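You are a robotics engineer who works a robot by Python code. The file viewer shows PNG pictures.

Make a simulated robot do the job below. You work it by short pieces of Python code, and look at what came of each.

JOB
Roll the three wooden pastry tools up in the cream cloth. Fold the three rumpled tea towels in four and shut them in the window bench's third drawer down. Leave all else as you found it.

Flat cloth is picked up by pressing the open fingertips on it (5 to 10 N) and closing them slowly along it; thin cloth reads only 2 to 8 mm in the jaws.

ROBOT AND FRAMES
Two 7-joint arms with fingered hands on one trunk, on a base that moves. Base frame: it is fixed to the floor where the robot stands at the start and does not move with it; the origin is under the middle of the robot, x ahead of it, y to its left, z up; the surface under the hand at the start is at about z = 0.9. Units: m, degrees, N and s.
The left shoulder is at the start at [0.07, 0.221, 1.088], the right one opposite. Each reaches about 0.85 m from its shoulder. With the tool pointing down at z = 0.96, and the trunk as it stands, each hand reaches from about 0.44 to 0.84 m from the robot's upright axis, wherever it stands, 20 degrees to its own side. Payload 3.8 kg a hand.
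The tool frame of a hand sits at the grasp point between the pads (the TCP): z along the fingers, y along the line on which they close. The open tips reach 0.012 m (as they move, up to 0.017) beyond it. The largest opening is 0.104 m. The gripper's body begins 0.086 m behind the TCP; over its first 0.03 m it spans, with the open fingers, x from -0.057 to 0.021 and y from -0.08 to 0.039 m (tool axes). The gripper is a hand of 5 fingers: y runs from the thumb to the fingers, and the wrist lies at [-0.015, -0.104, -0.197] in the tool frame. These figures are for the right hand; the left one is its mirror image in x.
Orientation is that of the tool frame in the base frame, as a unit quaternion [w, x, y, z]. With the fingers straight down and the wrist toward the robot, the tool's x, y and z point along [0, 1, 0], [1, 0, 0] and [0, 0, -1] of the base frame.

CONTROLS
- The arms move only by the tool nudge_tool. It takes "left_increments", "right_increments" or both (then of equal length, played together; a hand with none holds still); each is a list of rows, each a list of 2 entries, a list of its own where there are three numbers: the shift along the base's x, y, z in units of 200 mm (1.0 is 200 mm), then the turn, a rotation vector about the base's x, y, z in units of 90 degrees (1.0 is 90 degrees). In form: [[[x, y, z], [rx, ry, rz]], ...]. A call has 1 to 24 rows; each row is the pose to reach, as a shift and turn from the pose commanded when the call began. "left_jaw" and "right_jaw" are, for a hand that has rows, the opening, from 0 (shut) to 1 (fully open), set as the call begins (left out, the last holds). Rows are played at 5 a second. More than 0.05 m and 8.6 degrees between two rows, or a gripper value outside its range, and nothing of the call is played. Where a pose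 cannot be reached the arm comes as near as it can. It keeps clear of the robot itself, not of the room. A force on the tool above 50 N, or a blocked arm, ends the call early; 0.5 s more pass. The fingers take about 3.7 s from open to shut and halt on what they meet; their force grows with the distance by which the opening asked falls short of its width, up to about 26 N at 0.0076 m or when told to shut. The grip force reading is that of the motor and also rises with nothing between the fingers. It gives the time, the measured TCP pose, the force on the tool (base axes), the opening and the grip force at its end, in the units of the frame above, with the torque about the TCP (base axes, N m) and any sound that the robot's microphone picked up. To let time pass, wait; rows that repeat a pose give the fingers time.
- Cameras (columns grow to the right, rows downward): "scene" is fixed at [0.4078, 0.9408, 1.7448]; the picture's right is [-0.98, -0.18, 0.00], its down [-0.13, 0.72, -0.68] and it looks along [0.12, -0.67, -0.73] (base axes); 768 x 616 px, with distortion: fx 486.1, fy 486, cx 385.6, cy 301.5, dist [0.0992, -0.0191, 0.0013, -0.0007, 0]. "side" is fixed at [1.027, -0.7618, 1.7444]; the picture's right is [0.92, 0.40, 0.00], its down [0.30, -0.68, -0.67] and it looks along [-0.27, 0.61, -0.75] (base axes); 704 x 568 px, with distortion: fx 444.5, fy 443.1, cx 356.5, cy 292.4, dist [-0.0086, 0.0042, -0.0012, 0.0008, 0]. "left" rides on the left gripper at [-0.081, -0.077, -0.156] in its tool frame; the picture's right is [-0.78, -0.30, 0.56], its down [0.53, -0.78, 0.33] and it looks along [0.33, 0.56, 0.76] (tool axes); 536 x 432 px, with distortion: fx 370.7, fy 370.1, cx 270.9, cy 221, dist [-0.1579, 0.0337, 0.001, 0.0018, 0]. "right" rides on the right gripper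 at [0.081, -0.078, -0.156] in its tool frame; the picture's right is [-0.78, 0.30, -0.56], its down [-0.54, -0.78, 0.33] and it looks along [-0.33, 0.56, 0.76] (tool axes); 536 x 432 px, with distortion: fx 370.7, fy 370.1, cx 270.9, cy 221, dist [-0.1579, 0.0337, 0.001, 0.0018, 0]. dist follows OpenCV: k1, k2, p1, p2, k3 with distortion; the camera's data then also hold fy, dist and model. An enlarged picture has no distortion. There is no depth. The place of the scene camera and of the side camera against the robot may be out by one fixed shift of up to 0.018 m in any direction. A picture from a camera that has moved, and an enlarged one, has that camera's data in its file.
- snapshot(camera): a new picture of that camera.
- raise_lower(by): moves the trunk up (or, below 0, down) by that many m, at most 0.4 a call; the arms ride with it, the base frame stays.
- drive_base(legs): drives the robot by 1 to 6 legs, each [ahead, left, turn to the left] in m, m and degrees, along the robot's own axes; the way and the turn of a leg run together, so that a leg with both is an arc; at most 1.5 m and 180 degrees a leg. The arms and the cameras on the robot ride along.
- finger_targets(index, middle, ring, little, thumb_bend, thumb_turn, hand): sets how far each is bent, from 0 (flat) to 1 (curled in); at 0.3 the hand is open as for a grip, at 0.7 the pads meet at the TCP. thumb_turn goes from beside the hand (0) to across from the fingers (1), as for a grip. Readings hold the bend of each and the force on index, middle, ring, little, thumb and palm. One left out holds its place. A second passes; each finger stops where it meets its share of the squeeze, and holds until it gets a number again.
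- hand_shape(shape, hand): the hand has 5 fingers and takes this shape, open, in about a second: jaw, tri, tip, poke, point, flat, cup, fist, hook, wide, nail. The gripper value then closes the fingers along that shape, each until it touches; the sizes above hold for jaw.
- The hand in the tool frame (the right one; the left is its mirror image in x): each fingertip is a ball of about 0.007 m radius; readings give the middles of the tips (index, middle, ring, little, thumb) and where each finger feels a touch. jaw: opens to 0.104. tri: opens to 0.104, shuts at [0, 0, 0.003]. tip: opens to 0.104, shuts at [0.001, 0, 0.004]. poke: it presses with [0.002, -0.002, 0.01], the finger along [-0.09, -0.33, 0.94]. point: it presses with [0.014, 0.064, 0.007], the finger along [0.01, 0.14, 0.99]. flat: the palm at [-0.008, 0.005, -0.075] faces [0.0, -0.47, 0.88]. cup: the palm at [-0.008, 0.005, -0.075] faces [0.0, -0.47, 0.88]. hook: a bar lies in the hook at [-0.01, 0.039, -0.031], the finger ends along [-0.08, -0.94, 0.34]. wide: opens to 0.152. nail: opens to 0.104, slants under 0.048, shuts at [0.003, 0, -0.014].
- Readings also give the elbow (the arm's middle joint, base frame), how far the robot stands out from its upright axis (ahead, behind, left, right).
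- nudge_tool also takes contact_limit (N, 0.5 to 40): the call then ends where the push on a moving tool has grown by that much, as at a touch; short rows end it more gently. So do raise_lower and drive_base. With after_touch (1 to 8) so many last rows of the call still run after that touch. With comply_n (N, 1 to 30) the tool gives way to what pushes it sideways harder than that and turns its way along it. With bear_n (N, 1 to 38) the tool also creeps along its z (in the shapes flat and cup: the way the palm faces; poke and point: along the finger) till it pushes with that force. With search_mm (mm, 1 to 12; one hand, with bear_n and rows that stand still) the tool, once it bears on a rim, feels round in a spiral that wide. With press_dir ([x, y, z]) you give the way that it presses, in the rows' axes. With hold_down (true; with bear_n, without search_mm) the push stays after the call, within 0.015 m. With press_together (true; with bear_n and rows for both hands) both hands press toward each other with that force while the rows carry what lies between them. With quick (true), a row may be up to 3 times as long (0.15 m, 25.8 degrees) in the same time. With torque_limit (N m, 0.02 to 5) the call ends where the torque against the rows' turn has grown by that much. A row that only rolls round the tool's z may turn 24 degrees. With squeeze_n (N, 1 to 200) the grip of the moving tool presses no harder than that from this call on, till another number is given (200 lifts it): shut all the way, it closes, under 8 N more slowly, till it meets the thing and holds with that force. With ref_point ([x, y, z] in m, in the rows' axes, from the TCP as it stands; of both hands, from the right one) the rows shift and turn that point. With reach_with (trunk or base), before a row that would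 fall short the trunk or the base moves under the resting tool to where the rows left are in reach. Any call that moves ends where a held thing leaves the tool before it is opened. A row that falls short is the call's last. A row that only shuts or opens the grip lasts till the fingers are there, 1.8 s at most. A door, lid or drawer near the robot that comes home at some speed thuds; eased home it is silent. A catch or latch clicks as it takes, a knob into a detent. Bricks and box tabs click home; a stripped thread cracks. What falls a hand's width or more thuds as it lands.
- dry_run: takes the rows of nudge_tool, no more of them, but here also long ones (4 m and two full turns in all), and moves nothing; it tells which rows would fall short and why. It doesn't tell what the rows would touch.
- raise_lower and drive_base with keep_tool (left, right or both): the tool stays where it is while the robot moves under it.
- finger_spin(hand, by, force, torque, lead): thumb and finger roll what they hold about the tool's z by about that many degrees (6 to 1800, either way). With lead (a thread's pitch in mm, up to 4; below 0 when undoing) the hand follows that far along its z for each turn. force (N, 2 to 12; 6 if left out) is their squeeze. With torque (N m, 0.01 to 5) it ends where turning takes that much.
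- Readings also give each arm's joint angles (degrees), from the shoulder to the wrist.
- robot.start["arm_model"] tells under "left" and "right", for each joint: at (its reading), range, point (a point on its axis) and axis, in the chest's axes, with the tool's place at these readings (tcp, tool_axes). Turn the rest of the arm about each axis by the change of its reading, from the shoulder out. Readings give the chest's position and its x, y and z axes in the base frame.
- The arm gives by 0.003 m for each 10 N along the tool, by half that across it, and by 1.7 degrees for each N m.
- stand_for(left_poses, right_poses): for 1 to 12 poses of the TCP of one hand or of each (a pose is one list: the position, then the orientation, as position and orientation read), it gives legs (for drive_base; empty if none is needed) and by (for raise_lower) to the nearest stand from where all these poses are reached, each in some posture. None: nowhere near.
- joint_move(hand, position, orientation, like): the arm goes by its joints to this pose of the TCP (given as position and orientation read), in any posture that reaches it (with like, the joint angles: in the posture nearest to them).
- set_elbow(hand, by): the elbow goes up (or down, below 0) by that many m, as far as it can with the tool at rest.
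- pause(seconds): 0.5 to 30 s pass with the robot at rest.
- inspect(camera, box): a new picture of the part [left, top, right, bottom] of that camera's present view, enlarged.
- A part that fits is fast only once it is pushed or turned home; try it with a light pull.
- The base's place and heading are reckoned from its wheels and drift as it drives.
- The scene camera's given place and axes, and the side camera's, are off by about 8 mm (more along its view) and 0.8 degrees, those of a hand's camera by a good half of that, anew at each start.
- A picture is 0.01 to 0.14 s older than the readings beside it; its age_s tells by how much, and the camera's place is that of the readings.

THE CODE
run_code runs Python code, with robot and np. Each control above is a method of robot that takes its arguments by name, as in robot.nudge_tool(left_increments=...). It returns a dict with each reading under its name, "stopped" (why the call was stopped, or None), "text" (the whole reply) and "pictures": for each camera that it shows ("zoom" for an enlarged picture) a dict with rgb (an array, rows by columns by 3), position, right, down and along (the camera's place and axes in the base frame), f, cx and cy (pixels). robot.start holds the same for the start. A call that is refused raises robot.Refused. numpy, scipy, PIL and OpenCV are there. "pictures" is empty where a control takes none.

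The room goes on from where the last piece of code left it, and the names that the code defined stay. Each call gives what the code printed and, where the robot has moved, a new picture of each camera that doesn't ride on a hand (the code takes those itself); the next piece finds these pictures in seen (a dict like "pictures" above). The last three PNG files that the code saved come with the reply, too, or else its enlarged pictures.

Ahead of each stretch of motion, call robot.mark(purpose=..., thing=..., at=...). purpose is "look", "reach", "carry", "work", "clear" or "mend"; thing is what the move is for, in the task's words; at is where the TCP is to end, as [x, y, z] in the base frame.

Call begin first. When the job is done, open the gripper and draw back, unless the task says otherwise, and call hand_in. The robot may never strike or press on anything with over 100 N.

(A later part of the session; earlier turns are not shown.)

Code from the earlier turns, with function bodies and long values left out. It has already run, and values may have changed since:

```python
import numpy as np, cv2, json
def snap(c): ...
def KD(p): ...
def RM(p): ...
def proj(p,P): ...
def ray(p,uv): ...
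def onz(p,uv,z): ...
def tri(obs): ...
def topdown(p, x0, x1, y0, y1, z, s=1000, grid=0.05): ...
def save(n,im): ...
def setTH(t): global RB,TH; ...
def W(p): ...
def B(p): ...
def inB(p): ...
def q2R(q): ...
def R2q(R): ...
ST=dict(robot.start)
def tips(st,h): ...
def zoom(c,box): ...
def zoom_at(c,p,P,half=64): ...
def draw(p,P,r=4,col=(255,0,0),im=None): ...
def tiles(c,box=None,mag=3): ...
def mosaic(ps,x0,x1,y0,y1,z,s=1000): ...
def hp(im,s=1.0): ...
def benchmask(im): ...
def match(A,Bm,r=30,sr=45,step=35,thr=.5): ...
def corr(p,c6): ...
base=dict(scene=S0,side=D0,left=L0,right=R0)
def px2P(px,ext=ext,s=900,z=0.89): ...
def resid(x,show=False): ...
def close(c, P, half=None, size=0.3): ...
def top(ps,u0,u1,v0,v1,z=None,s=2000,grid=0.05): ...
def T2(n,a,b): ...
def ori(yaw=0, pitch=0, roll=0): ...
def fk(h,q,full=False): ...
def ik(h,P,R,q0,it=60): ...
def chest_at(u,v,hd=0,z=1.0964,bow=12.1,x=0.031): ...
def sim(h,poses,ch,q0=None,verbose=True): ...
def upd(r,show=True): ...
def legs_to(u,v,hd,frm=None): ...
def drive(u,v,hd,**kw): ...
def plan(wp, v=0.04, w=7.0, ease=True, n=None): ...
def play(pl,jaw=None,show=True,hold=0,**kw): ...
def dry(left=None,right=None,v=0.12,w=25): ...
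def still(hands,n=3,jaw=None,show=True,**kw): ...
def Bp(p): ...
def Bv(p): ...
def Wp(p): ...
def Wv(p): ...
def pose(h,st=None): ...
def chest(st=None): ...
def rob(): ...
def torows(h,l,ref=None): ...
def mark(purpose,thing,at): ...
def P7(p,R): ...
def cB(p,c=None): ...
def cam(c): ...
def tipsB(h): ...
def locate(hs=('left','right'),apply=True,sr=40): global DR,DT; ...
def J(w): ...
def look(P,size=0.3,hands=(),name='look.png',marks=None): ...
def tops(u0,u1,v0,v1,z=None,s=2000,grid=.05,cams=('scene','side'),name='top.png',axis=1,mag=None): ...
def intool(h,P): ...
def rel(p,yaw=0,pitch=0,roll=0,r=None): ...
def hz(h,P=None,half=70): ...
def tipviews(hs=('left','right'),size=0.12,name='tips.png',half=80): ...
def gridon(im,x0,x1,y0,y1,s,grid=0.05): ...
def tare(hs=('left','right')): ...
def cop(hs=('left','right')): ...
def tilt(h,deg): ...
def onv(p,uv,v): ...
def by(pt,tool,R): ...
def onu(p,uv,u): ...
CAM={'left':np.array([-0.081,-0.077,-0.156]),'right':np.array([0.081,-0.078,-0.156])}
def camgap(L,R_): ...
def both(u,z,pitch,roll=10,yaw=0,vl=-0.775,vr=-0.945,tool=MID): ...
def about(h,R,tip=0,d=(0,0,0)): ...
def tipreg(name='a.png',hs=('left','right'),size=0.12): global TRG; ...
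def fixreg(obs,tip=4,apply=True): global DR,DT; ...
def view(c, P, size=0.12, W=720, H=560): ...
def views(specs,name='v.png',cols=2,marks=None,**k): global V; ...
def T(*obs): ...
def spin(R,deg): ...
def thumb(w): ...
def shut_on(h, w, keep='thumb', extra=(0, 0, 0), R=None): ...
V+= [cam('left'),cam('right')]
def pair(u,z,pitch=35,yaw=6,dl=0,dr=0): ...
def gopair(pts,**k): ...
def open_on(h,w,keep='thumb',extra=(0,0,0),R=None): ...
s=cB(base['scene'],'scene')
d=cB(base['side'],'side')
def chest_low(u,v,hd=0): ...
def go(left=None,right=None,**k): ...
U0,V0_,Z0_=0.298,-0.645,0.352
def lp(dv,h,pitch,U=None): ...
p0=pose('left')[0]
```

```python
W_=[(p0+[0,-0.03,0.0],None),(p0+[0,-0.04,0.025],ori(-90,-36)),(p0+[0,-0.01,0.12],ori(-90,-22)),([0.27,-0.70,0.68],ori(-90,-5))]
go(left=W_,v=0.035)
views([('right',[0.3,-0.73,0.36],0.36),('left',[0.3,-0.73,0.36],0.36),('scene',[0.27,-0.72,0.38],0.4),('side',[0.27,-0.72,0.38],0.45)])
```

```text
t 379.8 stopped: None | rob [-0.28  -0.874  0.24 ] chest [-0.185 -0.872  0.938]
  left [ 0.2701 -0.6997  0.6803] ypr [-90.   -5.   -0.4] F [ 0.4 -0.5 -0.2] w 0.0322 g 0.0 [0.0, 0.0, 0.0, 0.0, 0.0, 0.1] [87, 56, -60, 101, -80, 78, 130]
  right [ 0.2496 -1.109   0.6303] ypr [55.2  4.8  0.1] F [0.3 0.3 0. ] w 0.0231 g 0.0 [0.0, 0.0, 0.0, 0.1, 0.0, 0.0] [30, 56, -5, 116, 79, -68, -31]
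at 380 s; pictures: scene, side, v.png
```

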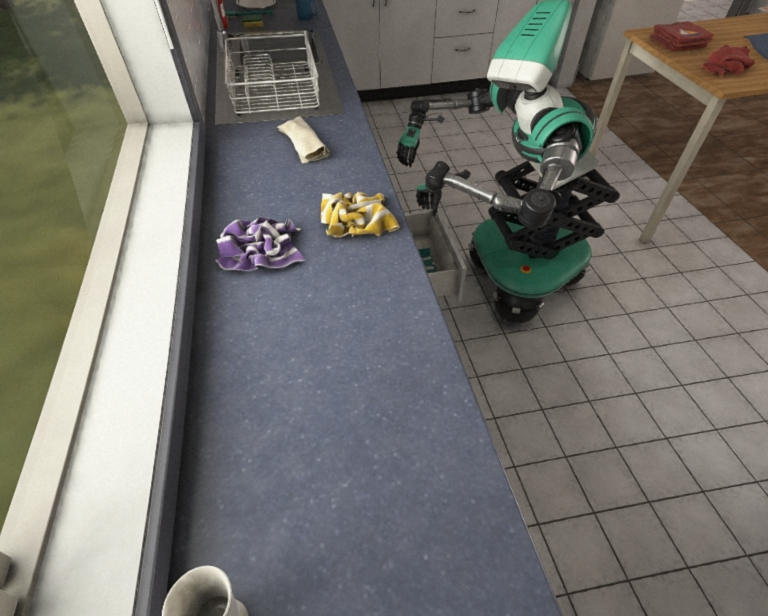

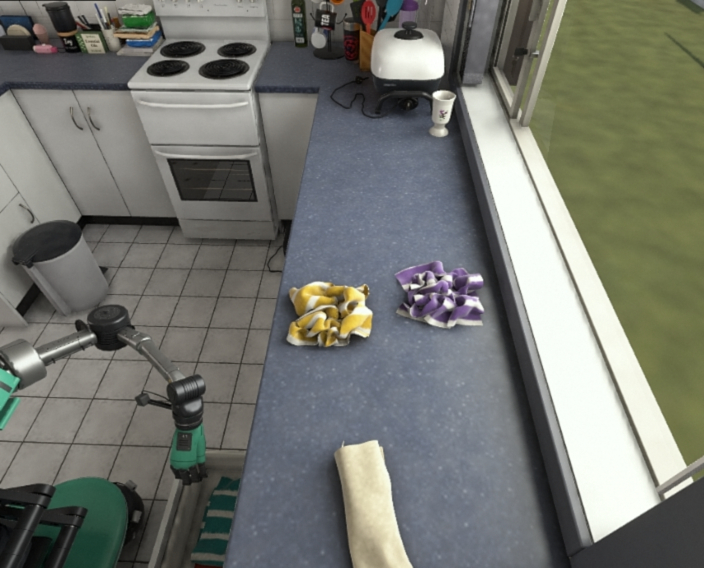

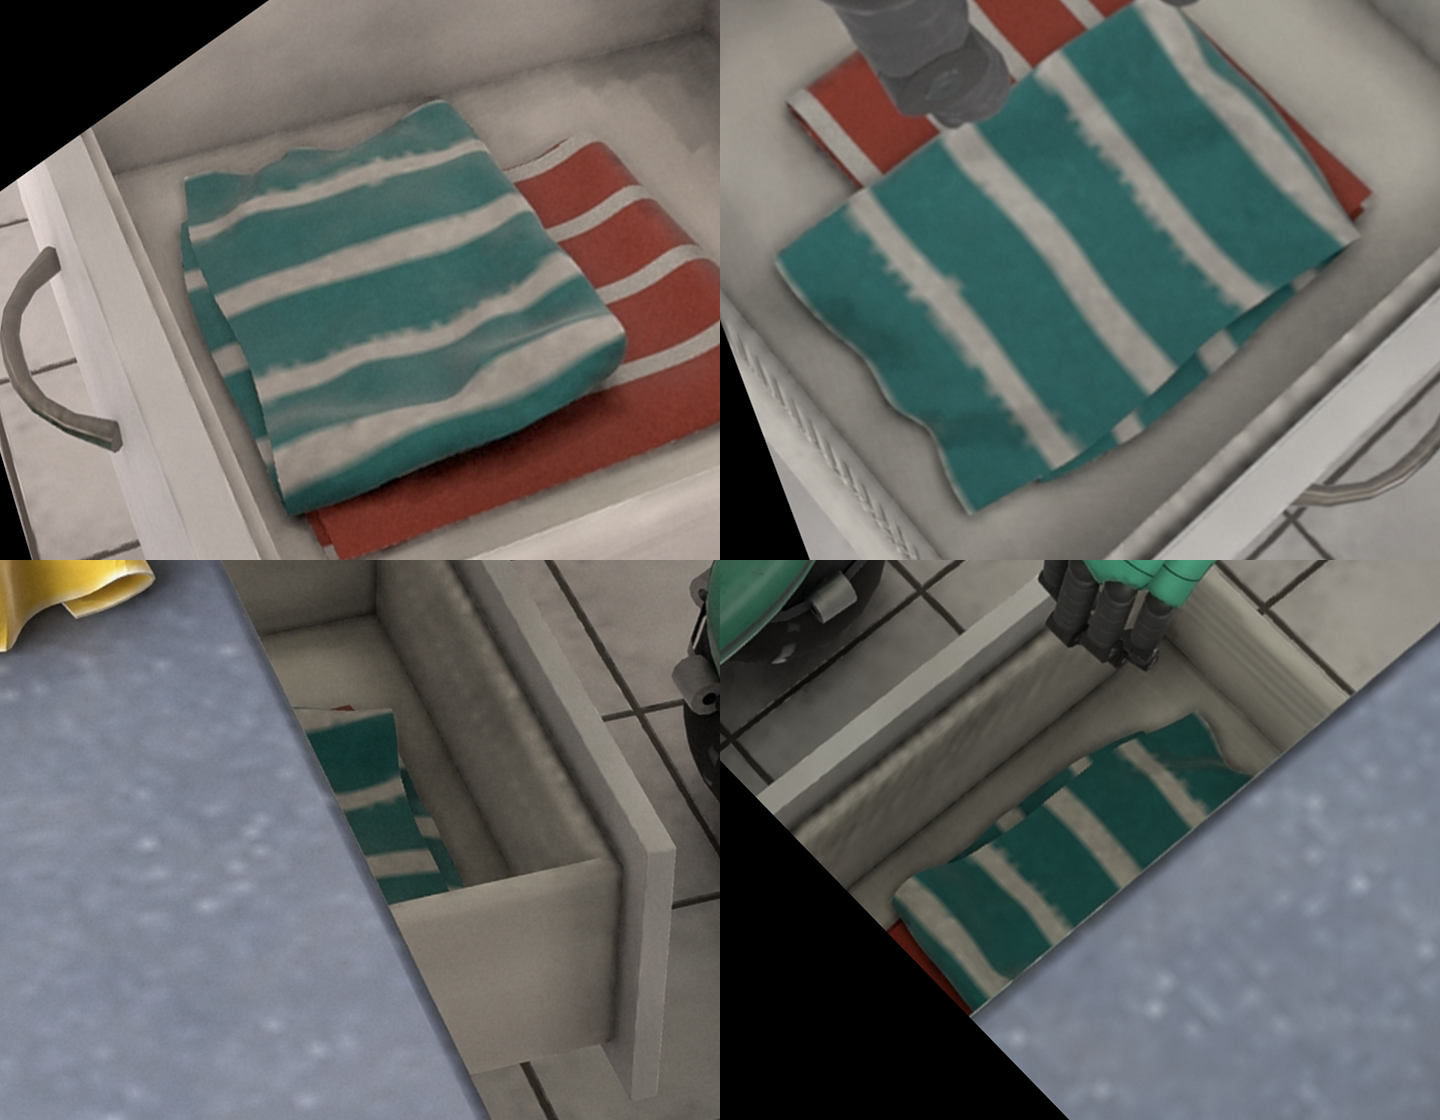

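```python
T((0,185,178),(1,972,512));T((0,435,100),(1,777,262));T((0,275,465),(1,1357,240));T((0,185,178),(3,1198,713));T((0,275,465),(2,393,712))
print('e-stop',tri([(s,(541,296)),(d if isinstance(d,dict) else cB(base['side'],'side'),(101,463))]))
YL=[0.49,-0.335,0.92];YR=[0.50,-0.50,0.925]
views([('scene',YL,0.15),('side',YL,0.15),('scene',YR,0.15),('side',YR,0.15)])
```

```text
[ 0.2452 -0.6173  0.3599] [0.0024 0.0024]
[ 0.3961 -0.6211  0.3751] [0.0039 0.0039]
[ 0.2197 -0.8395  0.3819] [0.0029 0.0029]
[ 0.2456 -0.5948  0.3439] [0.0023 0.0023]
[ 0.2171 -0.8301  0.3705] [0.0023 0.0023]
e-stop (array([-0.19319239, -0.54303193,  0.27080448]), array([0.0009, 0.0009]))
at 380 s; pictures: v.png
```

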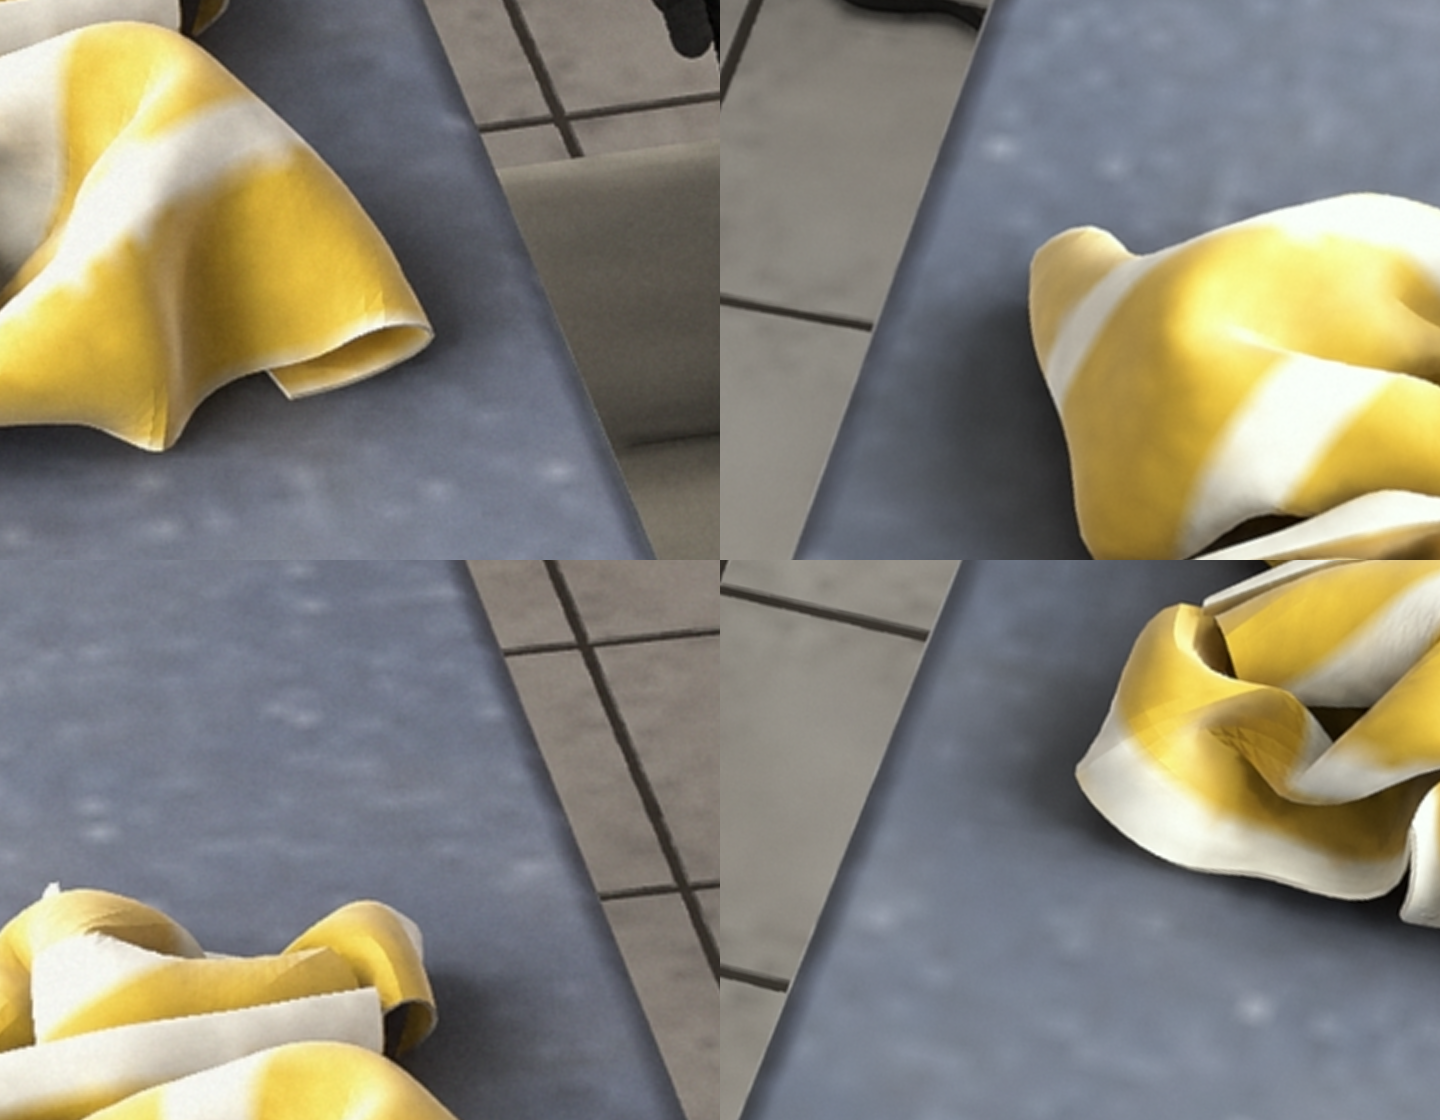

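```python
mark('reach','yellow tea towel',[0.45,-0.3,0.98])
upd(robot.raise_lower(by=0.25))
TL_=rel([0.51,0.08,1.0],-22,36); TR_=rel([0.51,-0.16,1.0],18,36)
def jm_plan(h,tg,seed):
    c,Rc=chest(); q0=np.array(ST[h+'_joint angles']); q1,e=ik(h,Rc.T@(tg[0]-c),Rc.T@tg[1],seed); print(q0.round(),q1.round(),e)
    for s_ in np.linspace(0,1,9):
        P,R,ax,pt=fk(h,q0+(q1-q0)*s_,True); print((c+Rc@P).round(2),'wrist',(c+Rc@pt[6]).round(2),'cam',(c+Rc@(P+R@CAM[h])).round(2))
    return q1
q1=jm_plan('left',TL_,[90,55,-100,125,0,-50,85])
r=dry(right=[TR_])
```

```text
t 383.4 stopped: None | rob [-0.28  -0.874  0.24 ] chest [-0.29  -0.873  1.216]
  left [ 0.2707 -0.6996  0.9284] ypr [-90.   -4.9  -0.2] F [ 0.5 -0.3 -0.2] w 0.0322 g 0.0 [0.1, 0.0, 0.0, 0.0, 0.1, 0.0] [70, 38, -64, 69, -82, 80, 114]
  right [ 0.2502 -1.1086  0.8787] ypr [55.1  4.9  0.1] F [ 0.4  0.3 -0.2] w 0.0231 g 0.1 [0.1, 0.0, 0.0, 0.1, 0.1, 0.0] [31, 43, -22, 90, 75, -68, -42]
[ 70.  38. -64.  69. -82.  80. 114.] [  84.   60. -101.  128.   -5.  -47.   91.] 3.1981117812355393e-06
[ 0.27 -0.7   0.93] wrist [ 0.29 -0.64  1.09] cam [ 0.19 -0.64  1.09]
[ 0.28 -0.76  0.95] wrist [ 0.27 -0.67  1.1 ] cam [ 0.18 -0.67  1.09]
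[ 0.29 -0.81  0.99] wrist [ 0.26 -0.7   1.11] cam [ 0.16 -0.7   1.08]
[ 0.28 -0.85  1.02] wrist [ 0.24 -0.71  1.11] cam [ 0.15 -0.73  1.08]
[ 0.28 -0.87  1.04] wrist [ 0.21 -0.73  1.12] cam [ 0.13 -0.76  1.09]
[ 0.27 -0.87  1.06] wrist [ 0.19 -0.73  1.11] cam [ 0.11 -0.78  1.09]
[ 0.27 -0.86  1.05] wrist [ 0.16 -0.73  1.11] cam [ 0.09 -0.8   1.09]
[ 0.26 -0.83  1.03] wrist [ 0.13 -0.73  1.09] cam [ 0.07 -0.81  1.09]
[ 0.23 -0.79  1.  ] wrist [ 0.1  -0.72  1.08] cam [ 0.06 -0.81  1.08]
dry: every row is in reach
right fingertips at the last pose, as now bent (base frame): [[0.605, -0.863, 1.008], [0.616, -0.875, 1.009], [0.625, -0.89, 1.012], [0.63, -0.905, 1.023], [0.585, -0.887, 0.988]]
at 383 s; pictures: scene, side
```

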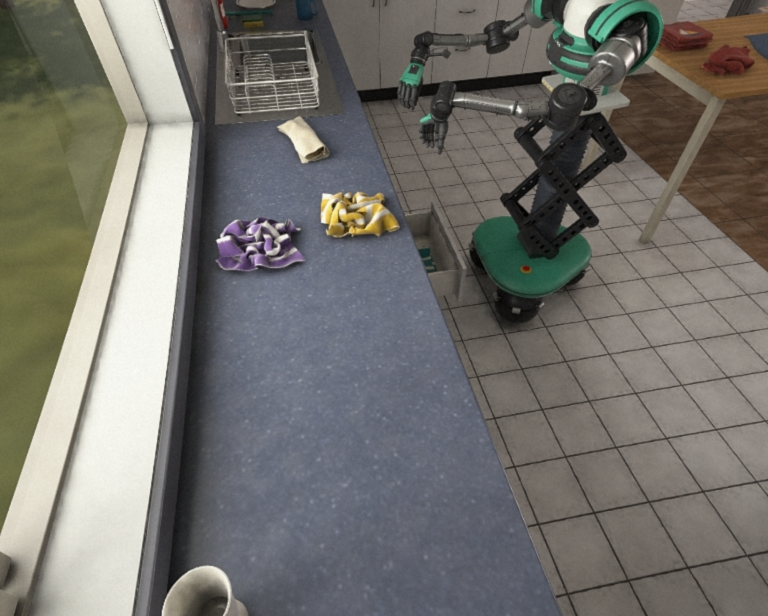

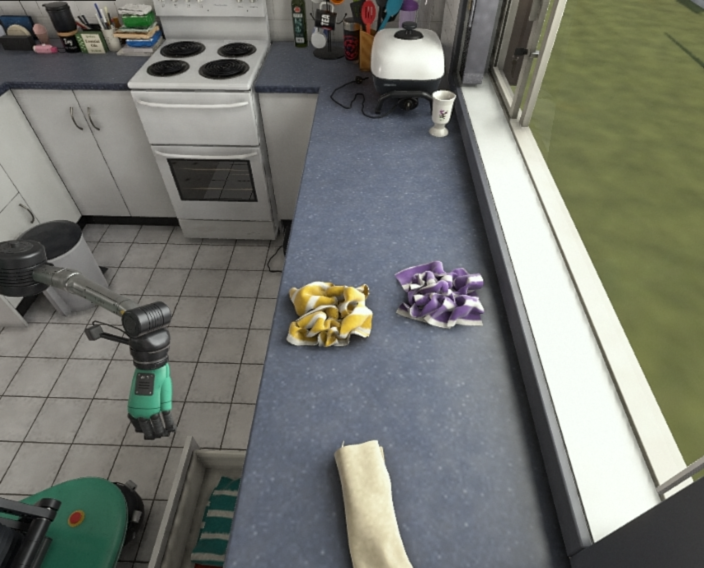

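```python
TL_=rel([0.51,0.07,0.97],-20,38); TR_=rel([0.51,-0.16,0.97],18,38)
q=P7(*TL_)
upd(robot.joint_move(hand='left',position=q[:3],orientation=q[3:],like=[float(x) for x in q1]),False)
go(right=[TR_],jaw={'right':J(0.03)},show=False)
drive(-0.06,-0.36,0)
tipreg()
views([('left',YL,0.15),('right',YR,0.15),('right',YL,0.15),('left',YR,0.15)])
```

```text
t 393.3 stopped: None | rob [-0.057 -0.351 -0.06 ] chest [-0.062 -0.347  1.216]
  left [ 0.4585 -0.2793  0.9702] ypr [-19.9  38.   -0.2] F [ 0.2 -0.5 -0.1] w 0.0322 g 0.3 [0.0, 0.0, 0.1, 0.0, 0.0, 0.0] [73, 56, -96, 126, -14, -51, 94]
  right [ 0.4579 -0.5099  0.969 ] ypr [18.  37.8  0. ] F [2.  1.5 0.4] w 0.0309 g 0.2 [0.0, 0.1, 0.1, 0.0, 0.0, 0.0] [-2, 25, -6, 127, 21, -40, 5]
at 393 s; pictures: scene, side, a.png, v.png
```

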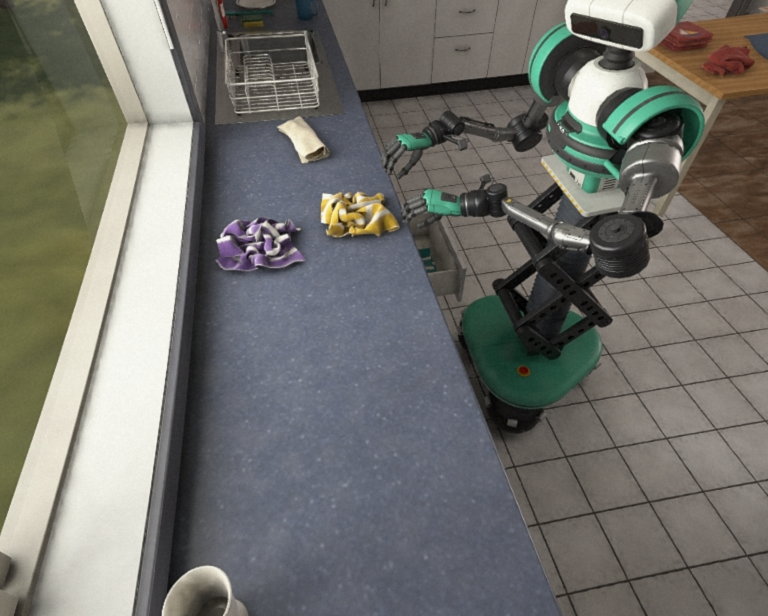

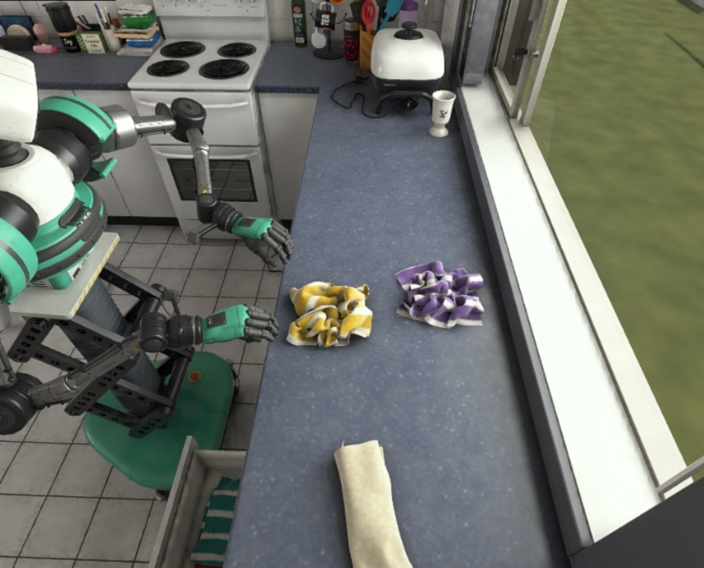

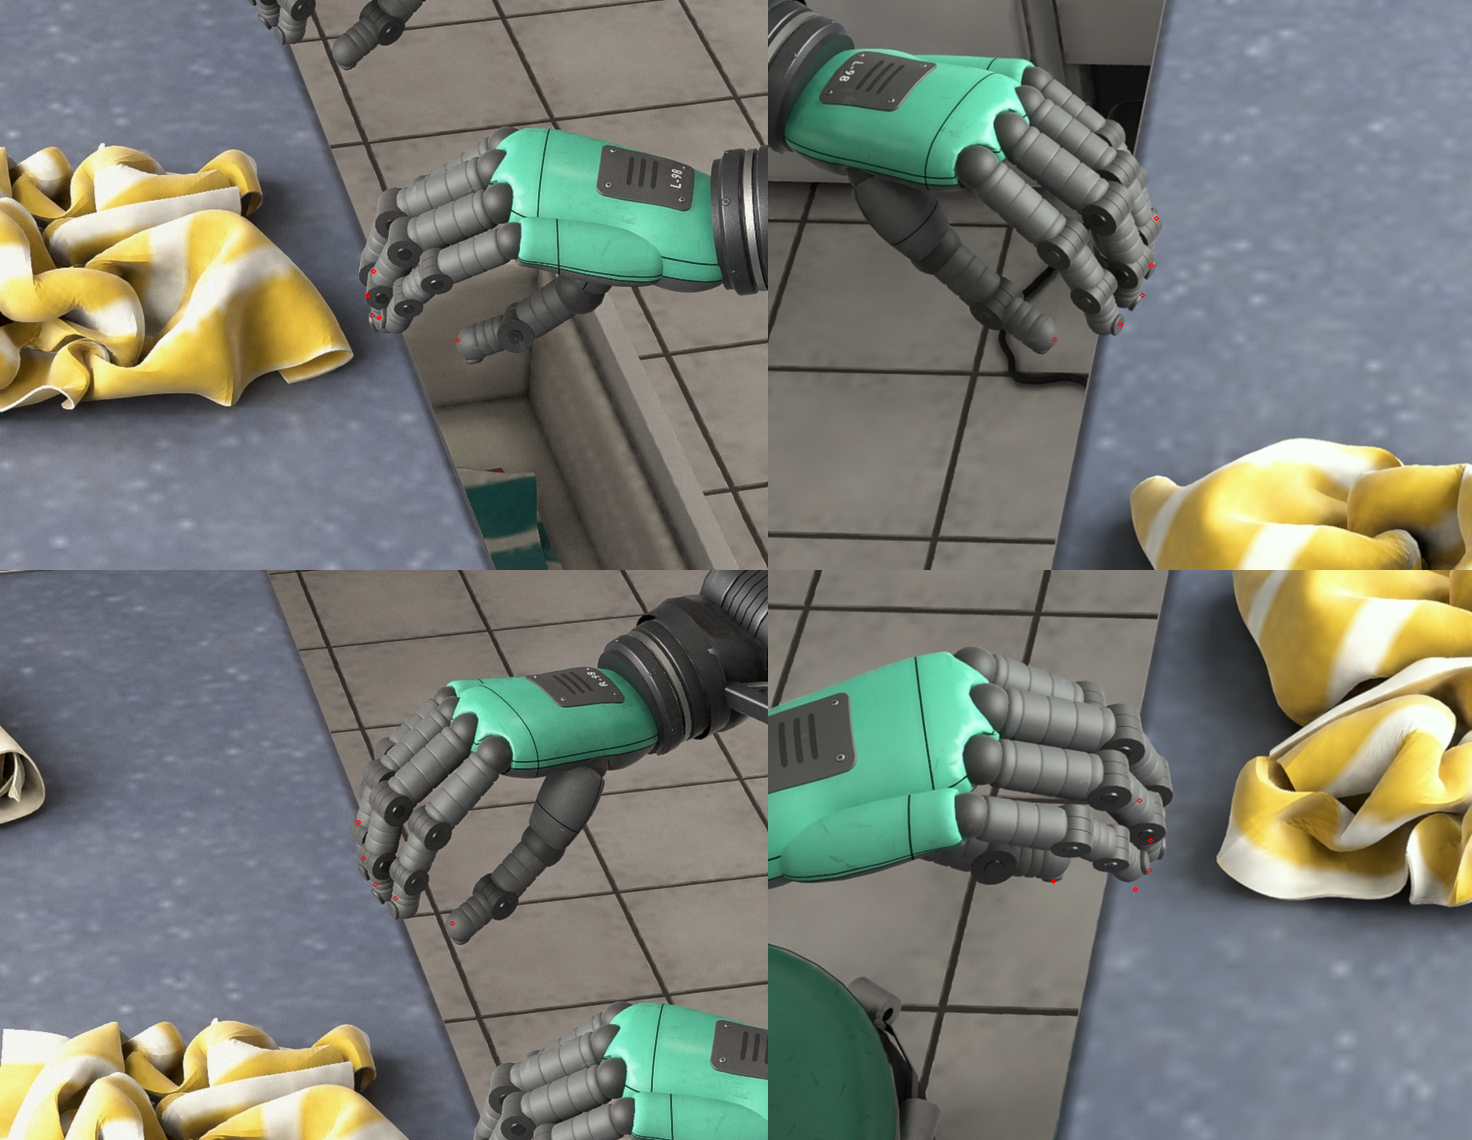

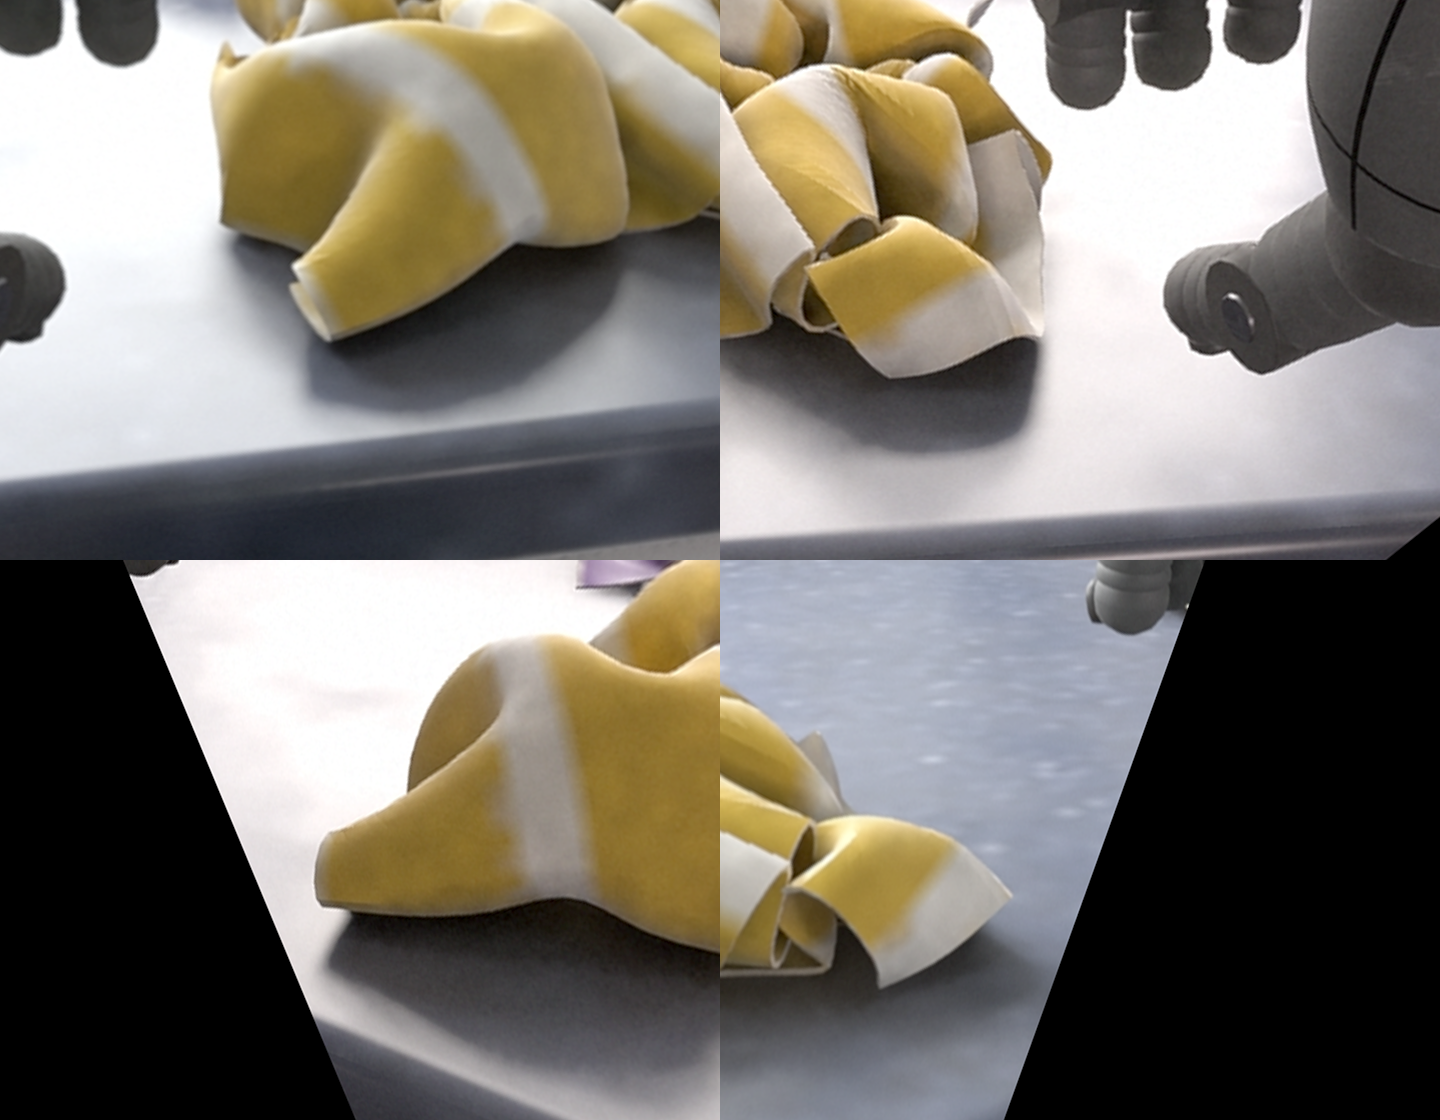

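```python
fixreg({'left':((471,342),(1039-768,335)),'right':((461,923-570),(1048-768,865-570))})
views([('left',YL,0.15),('right',YR,0.15),('scene',YL,0.15),('side',YR,0.15),('right',YL,0.15),('left',YR,0.15)])
```

```text
left offset [-0.0063  0.0022 -0.0001] [0.0003 0.0003]
right offset [-0.0028  0.0052  0.0025] [0.0006 0.0006]
at 393 s; pictures: v.png
```

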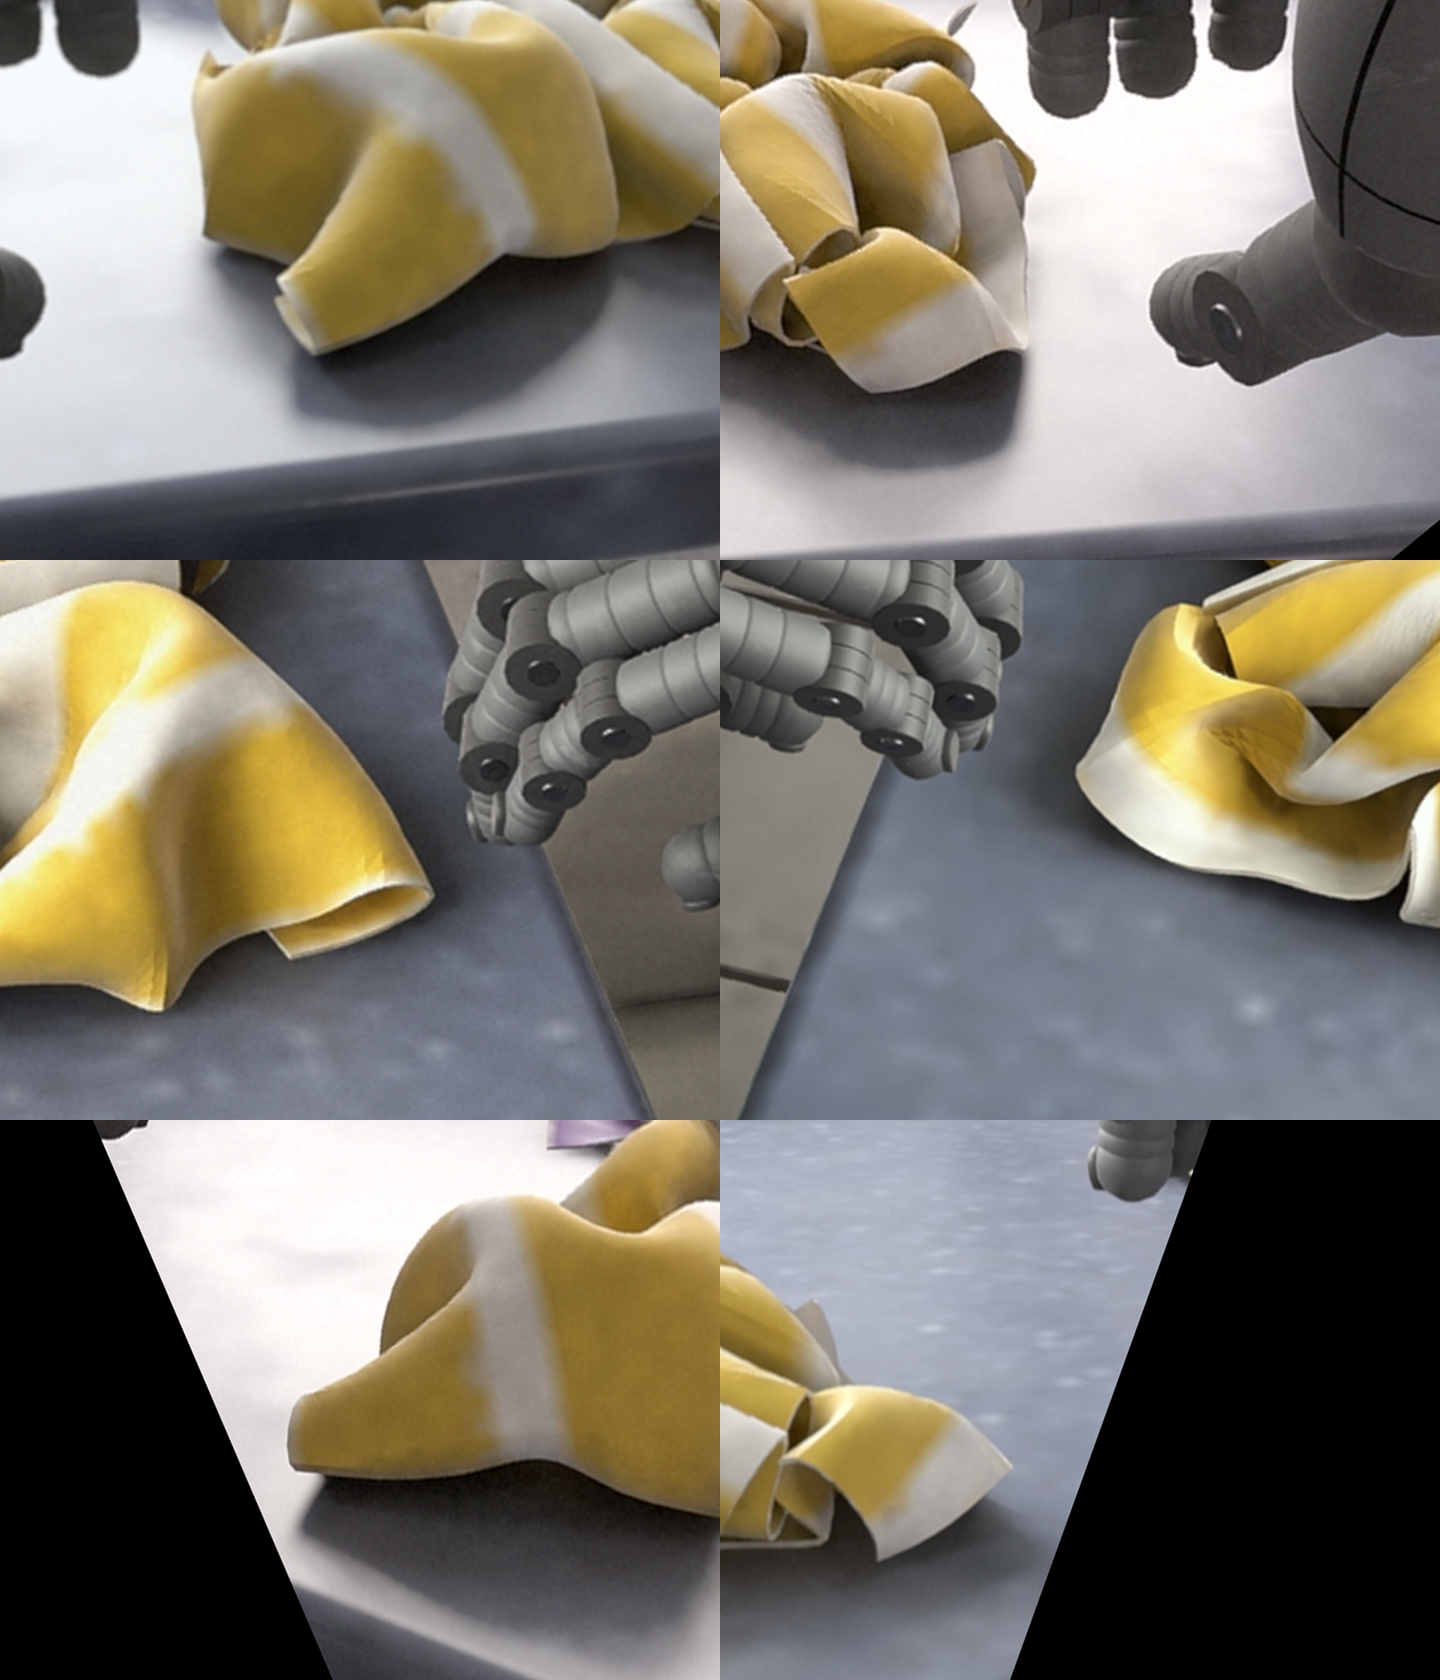

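```python
print('NL: snout bottom, flap tip, left-edge point, stripe foot, snout top')
T((0,318,354),(2,433,897));T((0,275,297),(2,290,958));T((0,204,236),(2,163,1010));T((0,510,252),(4,530,1459));T((0,283,275),(2,395,884))
print('NR: corner, near-edge top, right-edge kink')
T((1,870,392),(5,878,1560));T((1,786,280),(5,783,1460));T((1,1026,348),(5,1012,1467));T((1,1026,348),(3,1077,773));T((1,786,280),(3,1183,604))
```

```text
NL: snout bottom, flap tip, left-edge point, stripe foot, snout top
[ 0.4771 -0.3239  0.9112] [0.0001 0.0001]
[ 0.5091 -0.3186  0.9056] [0.0008 0.0008]
[ 0.5386 -0.305   0.9075] [0.0005 0.0005]
[ 0.4992 -0.3708  0.9154] [0.0024 0.0024]
[ 0.4874 -0.3177  0.9229] [0.0016 0.0016]
NR: corner, near-edge top, right-edge kink
[ 0.5085 -0.4541  0.8982] [0.0024 0.0024]
[ 0.5155 -0.4381  0.923 ] [0.0019 0.0019]
[ 0.5075 -0.4887  0.908 ] [0.0027 0.0027]
[ 0.4917 -0.4838  0.9178] [0.0049 0.0049]
[ 0.5038 -0.4382  0.9283] [0.0021 0.0021]
at 393 s; pictures: none, as the robot has not moved
```

```python
print(onz(V[1],[(870-720,392),(940-720,378),(1026-720,348)],0.905).round(3))
IDR=np.array([0.006,0.0225,0.004]); RIp=ori(3,-1)
mark('reach','yellow tea towel',[0.495,-0.47,0.916])
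go(right=[by([0.495,-0.475,0.965],IDR,ori(8,12)),by([0.503,-0.462,0.945],IDR,RIp),by([0.508,-0.462,0.928],IDR,RIp)],v=0.025,show=False)
go(right=[by([0.518,-0.462,0.909],IDR,RIp)],n=5,ease=False,contact_limit=3)
print(tipsB('right').round(3))
views([('right',YR,0.15),('left',YR,0.15),('scene',[0.53,-0.42,0.92],0.28),('side',[0.53,-0.44,0.92],0.22)])
```

```text
[[ 0.494 -0.455  0.905]
 [ 0.497 -0.47   0.905]
 [ 0.507 -0.489  0.905]]
t 397.4 stopped: None | rob [-0.062 -0.347 -0.06 ] chest [-0.067 -0.344  1.216]
  left [ 0.4534 -0.2767  0.9708] ypr [-19.9  38.   -0.2] F [ 0.4 -0.5  0. ] w 0.0322 g 0.0 [0.0, 0.0, 0.0, 0.0, 0.0, 0.1] [73, 56, -96, 126, -14, -51, 94]
  right [ 0.4965 -0.4695  0.9143] ypr [ 2.9 -1.1 -0.3] F [ 0.2 -0.4  2. ] w 0.0315 g 0.1 [0.1, 0.0, 0.1, 0.1, 0.1, 0.0] [32, 12, -22, 100, 9, -87, 21]
[[ 0.517 -0.462  0.91 ]
 [ 0.52  -0.479  0.91 ]
 [ 0.521 -0.496  0.914]
 [ 0.524 -0.51   0.926]
 [ 0.473 -0.47   0.911]]
at 397 s; pictures: scene, side, v.png
```

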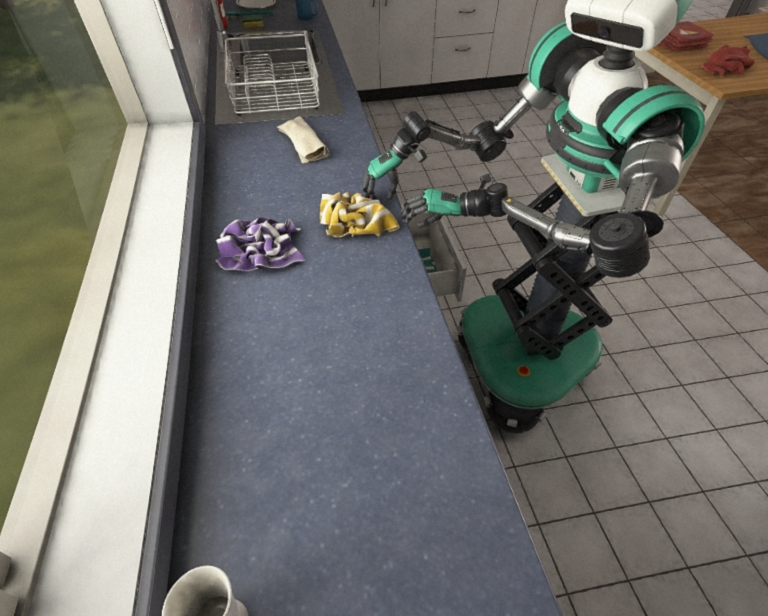

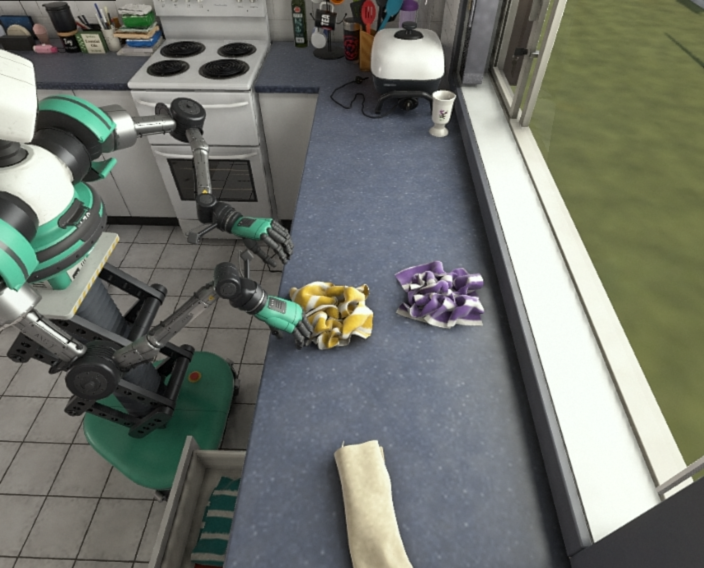

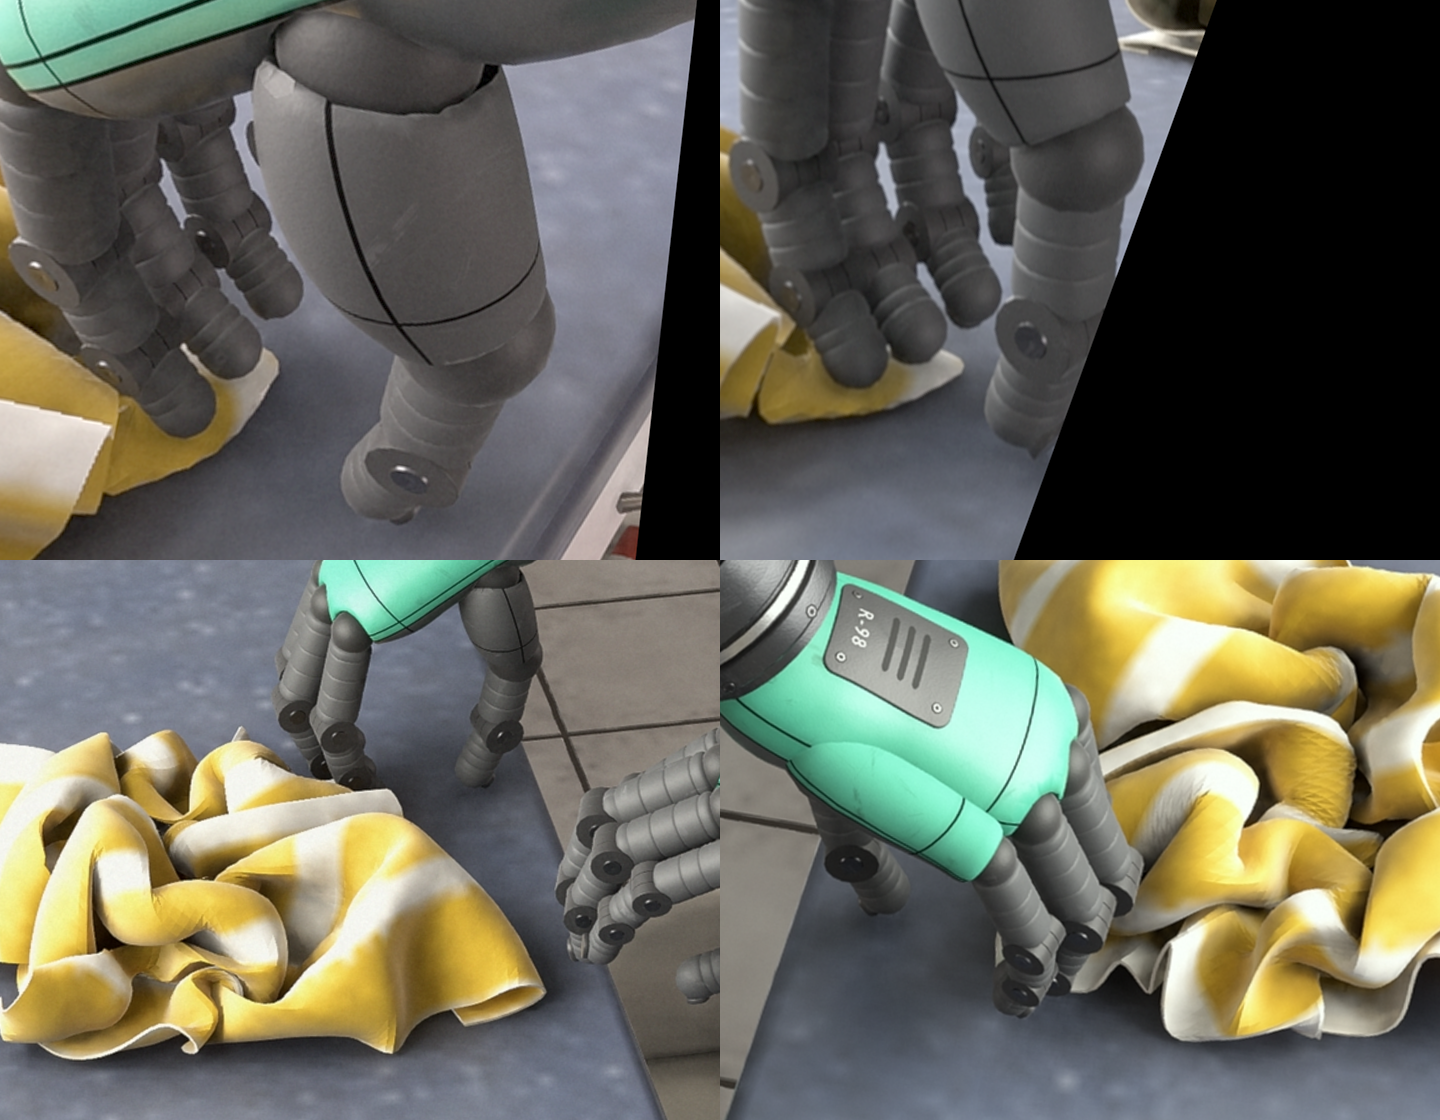

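```python
print(pose('left'),pose('right'),rob())
```

```text
(array([ 0.45338413, -0.27669692,  0.9708    ]), array([[ 0.34090384,  0.74094422,  0.57860716],
       [ 0.94009369, -0.26678328, -0.21225112],
       [-0.00290353,  0.61630216, -0.78750442]])) (array([ 0.49650829, -0.46946099,  0.9143    ]), array([[-0.05101487,  0.99853385, -0.01810056],
       [ 0.99868656,  0.05091956, -0.00568826],
       [-0.00475825, -0.01836697, -0.99981999]])) [-0.06186752 -0.34736763 -0.06024506]
at 397 s; pictures: none, as the robot has not moved
```

```python
views([('scene',(0.50,-0.44,0.91),0.2),('side',(0.50,-0.44,0.91),0.2),('left',(0.50,-0.42,0.91),0.25),('right',(0.51,-0.46,0.91),0.2)],name='a.png')
tops(0.42,1.02,-0.70,-0.05,s=1300,name='b.png');
```

```text
at 397 s; pictures: a.png, b.png
```

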